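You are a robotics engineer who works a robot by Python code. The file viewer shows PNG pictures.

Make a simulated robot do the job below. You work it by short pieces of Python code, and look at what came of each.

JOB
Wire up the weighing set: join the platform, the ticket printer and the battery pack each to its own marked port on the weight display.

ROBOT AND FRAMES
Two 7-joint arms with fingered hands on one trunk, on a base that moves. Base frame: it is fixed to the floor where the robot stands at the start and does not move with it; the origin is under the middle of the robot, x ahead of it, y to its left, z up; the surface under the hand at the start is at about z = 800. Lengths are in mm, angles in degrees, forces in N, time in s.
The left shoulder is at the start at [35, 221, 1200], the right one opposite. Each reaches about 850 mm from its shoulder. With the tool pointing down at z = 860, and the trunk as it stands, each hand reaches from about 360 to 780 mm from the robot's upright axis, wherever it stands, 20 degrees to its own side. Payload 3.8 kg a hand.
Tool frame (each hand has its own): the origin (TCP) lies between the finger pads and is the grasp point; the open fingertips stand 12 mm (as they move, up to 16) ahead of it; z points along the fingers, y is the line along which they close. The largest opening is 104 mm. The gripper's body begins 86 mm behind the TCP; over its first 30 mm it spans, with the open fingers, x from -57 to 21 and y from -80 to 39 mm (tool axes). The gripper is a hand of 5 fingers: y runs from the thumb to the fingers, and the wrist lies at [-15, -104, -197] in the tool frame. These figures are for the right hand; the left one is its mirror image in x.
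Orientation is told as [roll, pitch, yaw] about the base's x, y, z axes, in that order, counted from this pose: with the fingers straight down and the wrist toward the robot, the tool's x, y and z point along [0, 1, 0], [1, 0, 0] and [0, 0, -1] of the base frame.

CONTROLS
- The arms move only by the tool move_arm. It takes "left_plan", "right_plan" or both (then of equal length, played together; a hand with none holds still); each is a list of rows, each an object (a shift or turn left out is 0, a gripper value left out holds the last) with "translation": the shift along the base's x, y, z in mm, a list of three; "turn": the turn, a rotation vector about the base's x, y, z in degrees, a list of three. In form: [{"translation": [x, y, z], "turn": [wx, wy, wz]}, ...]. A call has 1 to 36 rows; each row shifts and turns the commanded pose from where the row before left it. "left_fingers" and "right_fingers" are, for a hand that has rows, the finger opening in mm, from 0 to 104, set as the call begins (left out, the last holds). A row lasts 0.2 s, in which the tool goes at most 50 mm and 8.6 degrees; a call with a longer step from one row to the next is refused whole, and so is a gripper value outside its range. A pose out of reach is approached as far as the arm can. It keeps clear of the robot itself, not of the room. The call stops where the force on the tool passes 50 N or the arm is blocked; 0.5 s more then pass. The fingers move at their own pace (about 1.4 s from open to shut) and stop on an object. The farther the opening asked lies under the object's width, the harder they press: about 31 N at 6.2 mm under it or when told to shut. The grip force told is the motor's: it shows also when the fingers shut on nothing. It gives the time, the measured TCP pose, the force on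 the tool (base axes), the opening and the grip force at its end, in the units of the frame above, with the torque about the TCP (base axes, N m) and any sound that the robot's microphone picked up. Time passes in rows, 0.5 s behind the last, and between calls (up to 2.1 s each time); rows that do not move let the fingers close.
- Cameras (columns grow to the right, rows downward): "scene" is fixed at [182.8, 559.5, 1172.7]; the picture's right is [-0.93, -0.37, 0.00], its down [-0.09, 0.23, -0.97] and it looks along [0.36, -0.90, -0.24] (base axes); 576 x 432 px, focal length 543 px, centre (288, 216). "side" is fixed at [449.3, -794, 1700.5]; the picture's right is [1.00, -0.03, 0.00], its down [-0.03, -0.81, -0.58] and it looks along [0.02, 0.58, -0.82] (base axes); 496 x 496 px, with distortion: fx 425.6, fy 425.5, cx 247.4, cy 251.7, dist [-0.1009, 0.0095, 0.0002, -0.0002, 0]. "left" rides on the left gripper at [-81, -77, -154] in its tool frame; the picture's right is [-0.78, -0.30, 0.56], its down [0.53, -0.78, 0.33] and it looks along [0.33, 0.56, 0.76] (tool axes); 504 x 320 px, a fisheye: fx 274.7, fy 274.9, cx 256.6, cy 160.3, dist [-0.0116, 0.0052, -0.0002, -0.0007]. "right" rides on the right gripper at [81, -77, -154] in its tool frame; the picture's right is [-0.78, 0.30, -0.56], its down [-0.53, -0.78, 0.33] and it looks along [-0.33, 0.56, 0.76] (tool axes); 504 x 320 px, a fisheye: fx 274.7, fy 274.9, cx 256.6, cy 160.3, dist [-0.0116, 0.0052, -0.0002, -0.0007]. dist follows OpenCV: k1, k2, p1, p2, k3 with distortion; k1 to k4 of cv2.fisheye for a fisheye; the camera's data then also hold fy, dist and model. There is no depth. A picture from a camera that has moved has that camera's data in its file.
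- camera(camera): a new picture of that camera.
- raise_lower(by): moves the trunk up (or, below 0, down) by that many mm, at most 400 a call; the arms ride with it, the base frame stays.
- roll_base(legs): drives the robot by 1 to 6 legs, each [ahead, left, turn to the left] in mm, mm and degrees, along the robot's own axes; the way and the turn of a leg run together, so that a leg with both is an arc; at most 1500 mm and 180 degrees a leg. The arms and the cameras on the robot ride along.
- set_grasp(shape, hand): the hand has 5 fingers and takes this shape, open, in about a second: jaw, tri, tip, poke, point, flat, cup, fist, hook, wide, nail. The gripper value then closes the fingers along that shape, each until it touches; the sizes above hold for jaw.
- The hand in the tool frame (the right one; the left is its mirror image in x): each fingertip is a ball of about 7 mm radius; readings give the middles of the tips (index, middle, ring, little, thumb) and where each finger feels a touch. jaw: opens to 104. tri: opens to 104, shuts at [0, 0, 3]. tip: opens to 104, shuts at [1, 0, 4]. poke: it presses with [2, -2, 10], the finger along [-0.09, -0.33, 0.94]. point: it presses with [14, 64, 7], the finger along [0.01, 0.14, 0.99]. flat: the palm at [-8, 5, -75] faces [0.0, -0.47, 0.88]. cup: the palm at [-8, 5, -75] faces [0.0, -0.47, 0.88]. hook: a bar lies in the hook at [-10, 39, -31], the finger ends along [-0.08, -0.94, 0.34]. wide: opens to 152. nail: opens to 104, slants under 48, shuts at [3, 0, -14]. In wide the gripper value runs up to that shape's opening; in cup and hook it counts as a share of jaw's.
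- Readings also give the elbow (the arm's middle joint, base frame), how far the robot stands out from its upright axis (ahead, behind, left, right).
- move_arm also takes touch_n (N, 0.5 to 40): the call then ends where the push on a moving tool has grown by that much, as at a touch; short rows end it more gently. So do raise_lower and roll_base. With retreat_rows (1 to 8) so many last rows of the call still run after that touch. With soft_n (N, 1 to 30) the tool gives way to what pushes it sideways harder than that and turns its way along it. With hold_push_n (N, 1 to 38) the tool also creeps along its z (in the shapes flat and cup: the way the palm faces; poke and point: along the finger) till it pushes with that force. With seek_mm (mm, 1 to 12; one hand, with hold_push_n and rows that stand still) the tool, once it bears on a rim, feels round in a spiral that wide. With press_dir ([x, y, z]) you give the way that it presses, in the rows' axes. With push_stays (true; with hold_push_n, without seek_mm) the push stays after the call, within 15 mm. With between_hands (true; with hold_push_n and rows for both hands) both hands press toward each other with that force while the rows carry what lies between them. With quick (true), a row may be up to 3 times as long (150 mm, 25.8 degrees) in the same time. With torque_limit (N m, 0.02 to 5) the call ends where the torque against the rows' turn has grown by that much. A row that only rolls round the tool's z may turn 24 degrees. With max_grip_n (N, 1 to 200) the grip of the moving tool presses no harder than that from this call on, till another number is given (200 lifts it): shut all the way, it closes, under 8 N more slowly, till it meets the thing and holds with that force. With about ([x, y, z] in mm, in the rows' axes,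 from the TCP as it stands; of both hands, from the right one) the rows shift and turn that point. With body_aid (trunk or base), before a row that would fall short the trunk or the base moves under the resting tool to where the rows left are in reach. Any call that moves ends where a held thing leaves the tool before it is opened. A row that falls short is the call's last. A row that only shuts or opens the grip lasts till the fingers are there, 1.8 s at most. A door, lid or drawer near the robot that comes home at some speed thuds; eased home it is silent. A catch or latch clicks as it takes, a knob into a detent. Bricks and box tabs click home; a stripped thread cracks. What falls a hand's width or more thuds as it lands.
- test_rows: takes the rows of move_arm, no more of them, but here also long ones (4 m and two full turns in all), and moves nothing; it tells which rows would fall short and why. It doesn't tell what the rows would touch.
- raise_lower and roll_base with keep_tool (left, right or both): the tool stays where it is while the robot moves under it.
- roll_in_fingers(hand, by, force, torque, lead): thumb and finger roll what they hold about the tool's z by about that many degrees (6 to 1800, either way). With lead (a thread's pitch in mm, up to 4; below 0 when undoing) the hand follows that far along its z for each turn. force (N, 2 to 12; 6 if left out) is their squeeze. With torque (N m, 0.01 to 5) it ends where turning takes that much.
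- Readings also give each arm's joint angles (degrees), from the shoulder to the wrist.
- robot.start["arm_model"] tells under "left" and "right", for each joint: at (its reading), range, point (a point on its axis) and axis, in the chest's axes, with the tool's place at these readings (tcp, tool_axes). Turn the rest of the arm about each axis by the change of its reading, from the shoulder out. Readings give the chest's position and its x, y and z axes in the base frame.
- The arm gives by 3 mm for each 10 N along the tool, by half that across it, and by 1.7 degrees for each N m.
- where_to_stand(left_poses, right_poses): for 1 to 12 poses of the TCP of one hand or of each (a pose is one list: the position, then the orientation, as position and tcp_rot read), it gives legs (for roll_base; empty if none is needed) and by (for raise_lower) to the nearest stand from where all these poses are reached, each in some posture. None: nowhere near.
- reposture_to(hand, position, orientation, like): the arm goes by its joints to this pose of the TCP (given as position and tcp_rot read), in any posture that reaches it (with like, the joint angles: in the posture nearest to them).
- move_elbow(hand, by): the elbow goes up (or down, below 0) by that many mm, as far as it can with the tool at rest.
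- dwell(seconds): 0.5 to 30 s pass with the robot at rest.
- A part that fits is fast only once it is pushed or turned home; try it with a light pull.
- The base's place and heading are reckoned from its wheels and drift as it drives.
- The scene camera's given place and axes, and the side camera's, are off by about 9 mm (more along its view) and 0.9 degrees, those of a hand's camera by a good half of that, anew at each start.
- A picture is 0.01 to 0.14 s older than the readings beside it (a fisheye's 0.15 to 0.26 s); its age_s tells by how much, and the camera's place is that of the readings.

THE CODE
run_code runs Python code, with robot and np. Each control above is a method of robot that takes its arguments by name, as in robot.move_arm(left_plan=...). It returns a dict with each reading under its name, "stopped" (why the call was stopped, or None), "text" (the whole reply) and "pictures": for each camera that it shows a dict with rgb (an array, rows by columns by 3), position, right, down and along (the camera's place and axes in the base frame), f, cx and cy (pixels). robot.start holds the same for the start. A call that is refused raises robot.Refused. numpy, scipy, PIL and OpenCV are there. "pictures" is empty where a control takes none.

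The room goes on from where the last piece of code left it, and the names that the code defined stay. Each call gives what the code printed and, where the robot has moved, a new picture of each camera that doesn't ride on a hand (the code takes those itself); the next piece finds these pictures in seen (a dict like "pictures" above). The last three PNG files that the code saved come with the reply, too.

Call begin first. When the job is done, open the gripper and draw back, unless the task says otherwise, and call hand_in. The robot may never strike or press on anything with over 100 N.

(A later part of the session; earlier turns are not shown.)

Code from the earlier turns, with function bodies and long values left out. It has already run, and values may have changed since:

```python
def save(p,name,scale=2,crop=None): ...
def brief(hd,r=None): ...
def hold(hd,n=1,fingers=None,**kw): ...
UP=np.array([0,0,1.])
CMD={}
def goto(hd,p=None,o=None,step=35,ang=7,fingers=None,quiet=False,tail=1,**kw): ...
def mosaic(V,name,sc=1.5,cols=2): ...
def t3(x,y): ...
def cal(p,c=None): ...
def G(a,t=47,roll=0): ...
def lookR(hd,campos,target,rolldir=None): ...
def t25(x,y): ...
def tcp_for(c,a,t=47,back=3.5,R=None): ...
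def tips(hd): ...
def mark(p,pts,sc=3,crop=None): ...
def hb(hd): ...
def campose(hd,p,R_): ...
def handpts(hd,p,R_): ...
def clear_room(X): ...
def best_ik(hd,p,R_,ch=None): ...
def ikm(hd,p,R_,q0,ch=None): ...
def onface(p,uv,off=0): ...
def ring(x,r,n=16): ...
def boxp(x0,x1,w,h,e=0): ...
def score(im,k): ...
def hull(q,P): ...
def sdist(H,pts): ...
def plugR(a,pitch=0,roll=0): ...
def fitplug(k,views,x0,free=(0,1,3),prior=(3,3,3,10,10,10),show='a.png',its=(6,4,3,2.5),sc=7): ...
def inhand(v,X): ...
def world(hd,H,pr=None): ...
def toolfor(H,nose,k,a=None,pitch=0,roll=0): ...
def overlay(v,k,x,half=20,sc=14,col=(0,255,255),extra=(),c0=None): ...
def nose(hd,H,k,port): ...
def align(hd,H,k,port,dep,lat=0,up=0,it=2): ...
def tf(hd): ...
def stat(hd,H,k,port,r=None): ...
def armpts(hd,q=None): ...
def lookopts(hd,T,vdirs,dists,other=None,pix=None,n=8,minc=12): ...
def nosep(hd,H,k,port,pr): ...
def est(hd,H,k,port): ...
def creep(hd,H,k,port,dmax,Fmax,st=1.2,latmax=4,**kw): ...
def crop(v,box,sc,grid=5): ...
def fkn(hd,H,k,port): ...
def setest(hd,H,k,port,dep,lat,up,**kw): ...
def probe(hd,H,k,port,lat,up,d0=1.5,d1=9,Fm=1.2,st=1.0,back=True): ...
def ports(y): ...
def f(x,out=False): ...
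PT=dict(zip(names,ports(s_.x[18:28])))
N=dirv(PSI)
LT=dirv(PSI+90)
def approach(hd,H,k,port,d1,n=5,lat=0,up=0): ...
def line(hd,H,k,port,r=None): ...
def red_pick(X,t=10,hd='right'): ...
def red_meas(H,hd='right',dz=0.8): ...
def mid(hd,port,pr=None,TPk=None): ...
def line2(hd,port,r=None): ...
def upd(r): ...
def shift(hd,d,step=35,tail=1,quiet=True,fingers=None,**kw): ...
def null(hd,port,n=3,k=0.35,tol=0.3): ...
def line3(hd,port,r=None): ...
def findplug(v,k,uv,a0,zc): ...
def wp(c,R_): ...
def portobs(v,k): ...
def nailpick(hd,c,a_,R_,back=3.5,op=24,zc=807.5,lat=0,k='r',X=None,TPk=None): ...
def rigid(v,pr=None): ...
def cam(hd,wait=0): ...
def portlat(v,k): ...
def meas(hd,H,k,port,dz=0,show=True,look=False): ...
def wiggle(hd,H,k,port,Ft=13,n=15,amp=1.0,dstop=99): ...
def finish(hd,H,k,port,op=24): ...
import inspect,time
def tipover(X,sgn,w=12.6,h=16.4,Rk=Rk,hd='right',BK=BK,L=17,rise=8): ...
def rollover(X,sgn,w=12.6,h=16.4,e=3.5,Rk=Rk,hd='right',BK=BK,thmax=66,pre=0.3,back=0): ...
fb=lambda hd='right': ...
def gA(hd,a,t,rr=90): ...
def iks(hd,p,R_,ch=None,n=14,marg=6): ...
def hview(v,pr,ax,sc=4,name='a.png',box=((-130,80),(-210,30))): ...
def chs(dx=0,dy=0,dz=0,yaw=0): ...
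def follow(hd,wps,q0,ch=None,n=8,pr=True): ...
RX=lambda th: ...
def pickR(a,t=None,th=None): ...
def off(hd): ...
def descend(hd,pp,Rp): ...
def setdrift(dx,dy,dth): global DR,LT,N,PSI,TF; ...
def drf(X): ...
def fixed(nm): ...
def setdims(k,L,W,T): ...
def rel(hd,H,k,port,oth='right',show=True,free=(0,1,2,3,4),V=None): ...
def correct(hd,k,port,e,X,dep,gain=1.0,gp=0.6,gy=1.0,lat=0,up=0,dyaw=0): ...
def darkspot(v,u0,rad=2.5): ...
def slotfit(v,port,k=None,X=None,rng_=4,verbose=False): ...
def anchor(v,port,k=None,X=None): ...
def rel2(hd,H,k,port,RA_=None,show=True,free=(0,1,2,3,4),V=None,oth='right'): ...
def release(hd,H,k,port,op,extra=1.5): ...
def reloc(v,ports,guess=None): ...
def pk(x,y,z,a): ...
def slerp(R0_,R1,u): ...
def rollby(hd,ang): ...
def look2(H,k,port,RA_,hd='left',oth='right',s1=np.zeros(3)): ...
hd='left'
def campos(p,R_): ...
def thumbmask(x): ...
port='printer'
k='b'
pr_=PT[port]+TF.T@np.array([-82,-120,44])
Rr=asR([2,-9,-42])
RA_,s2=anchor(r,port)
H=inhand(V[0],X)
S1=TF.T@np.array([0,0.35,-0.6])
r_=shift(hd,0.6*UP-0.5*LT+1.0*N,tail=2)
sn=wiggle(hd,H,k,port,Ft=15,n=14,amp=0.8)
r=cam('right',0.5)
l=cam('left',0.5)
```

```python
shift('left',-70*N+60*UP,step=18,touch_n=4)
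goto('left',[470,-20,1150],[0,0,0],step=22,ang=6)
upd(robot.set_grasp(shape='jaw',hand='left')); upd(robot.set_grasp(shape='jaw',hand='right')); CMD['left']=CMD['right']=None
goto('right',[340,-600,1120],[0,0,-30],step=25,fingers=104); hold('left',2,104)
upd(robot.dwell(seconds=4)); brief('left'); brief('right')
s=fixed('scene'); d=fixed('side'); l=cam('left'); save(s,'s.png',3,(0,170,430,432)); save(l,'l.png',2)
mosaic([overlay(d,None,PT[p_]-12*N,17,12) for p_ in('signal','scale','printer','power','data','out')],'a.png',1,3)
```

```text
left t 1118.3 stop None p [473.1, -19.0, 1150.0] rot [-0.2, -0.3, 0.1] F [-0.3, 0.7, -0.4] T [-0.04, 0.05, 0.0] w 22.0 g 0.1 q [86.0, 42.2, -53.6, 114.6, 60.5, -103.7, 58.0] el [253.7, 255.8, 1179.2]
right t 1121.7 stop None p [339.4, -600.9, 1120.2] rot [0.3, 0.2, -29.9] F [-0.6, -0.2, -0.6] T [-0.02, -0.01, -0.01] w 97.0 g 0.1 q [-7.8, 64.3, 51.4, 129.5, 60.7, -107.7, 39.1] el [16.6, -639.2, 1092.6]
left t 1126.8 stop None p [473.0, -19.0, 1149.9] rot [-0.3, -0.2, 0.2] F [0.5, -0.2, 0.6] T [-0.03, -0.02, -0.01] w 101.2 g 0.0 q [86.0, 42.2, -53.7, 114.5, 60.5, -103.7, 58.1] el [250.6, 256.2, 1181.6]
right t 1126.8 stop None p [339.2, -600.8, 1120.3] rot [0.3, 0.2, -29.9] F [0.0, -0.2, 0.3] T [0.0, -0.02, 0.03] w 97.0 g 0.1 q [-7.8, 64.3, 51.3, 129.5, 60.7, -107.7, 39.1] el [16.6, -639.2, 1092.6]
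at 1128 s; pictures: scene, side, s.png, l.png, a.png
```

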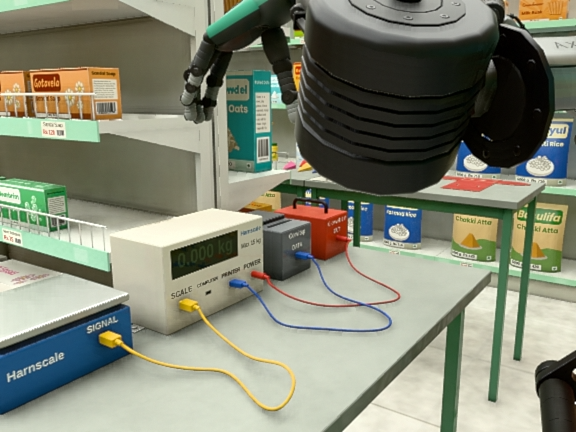

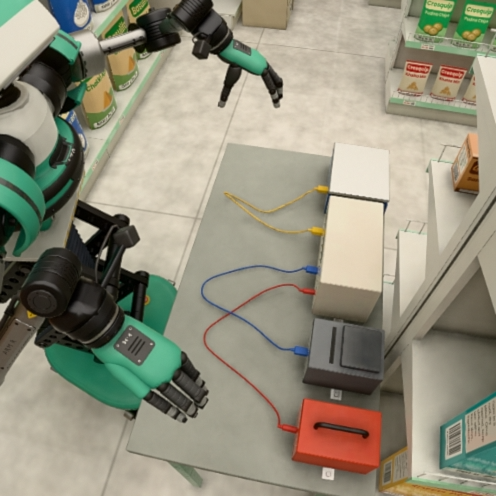

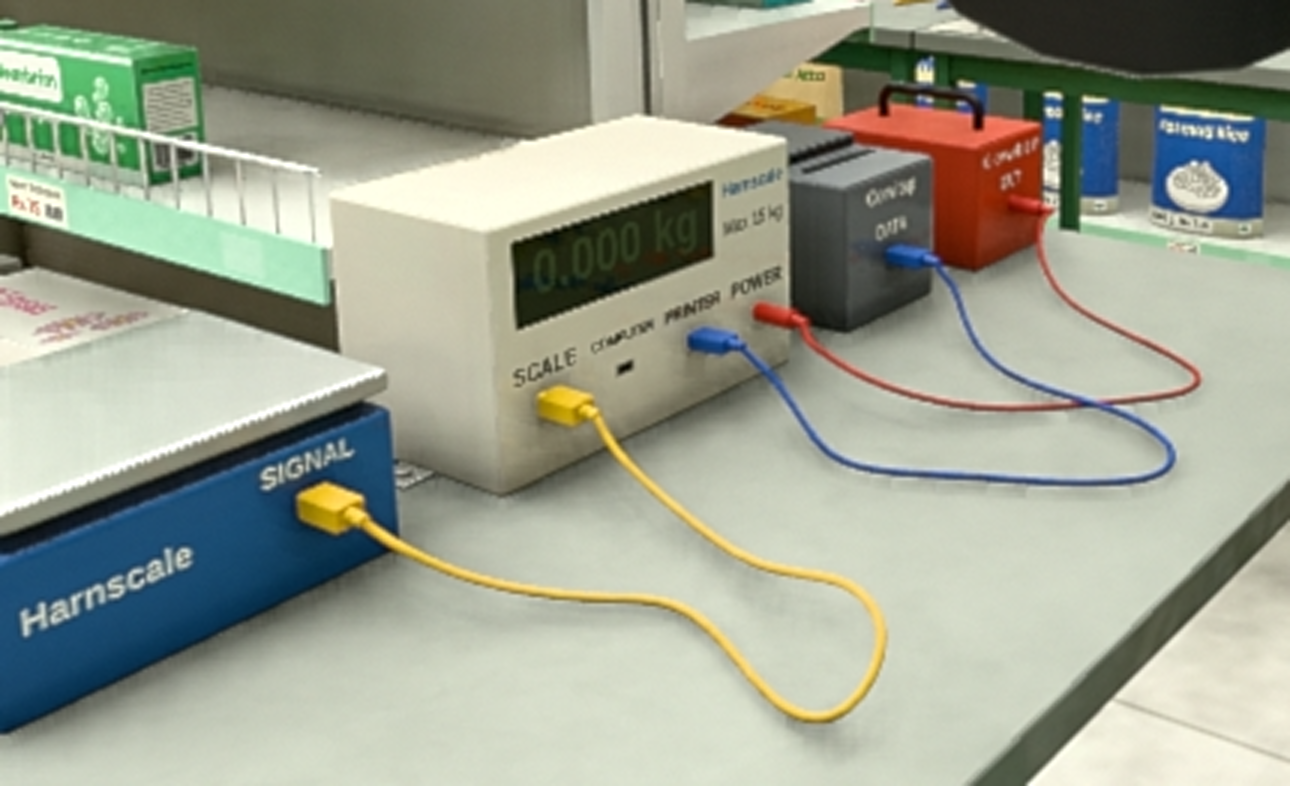

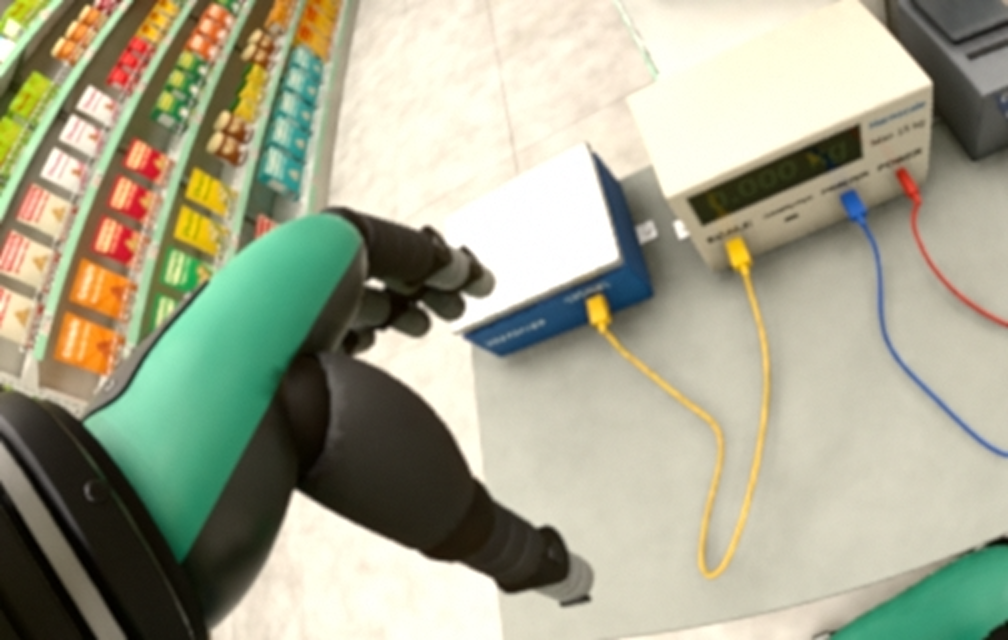

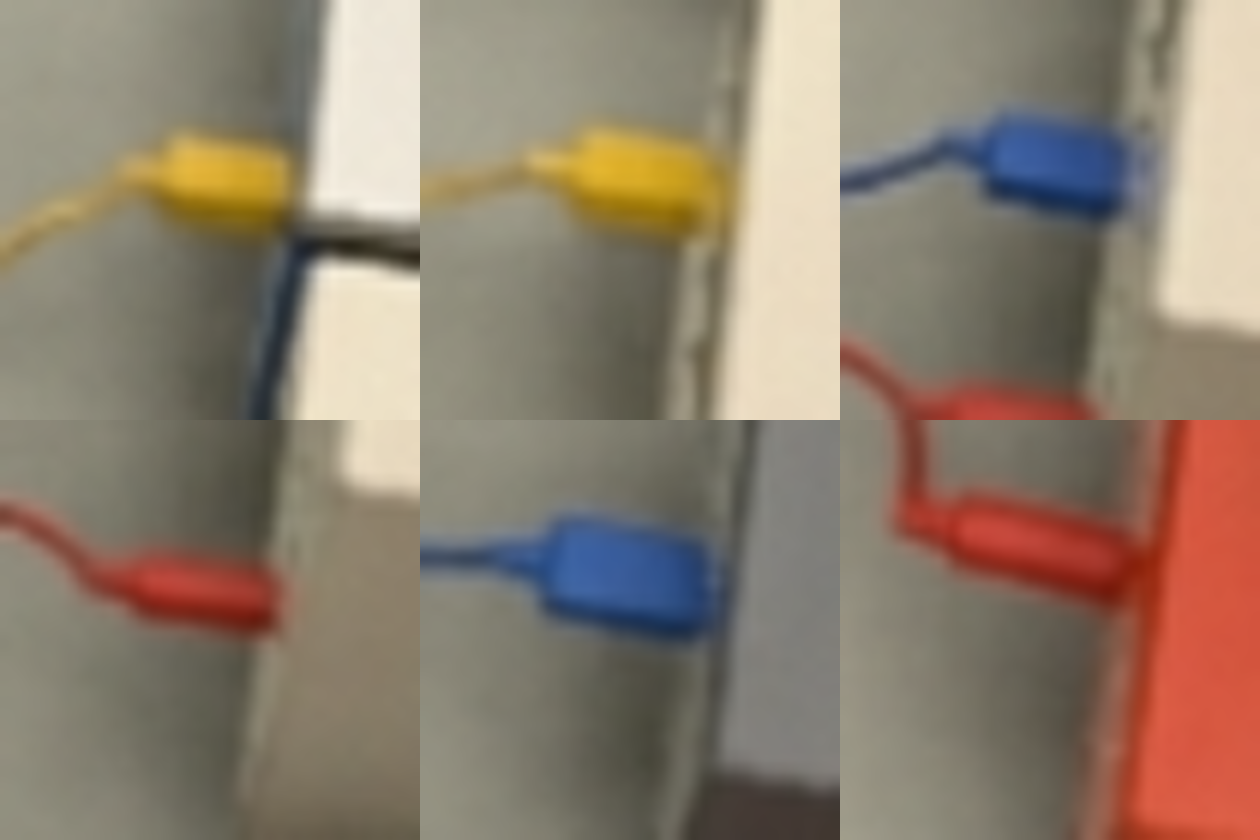

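Request:
hand_in()

```text
Handed in.
```

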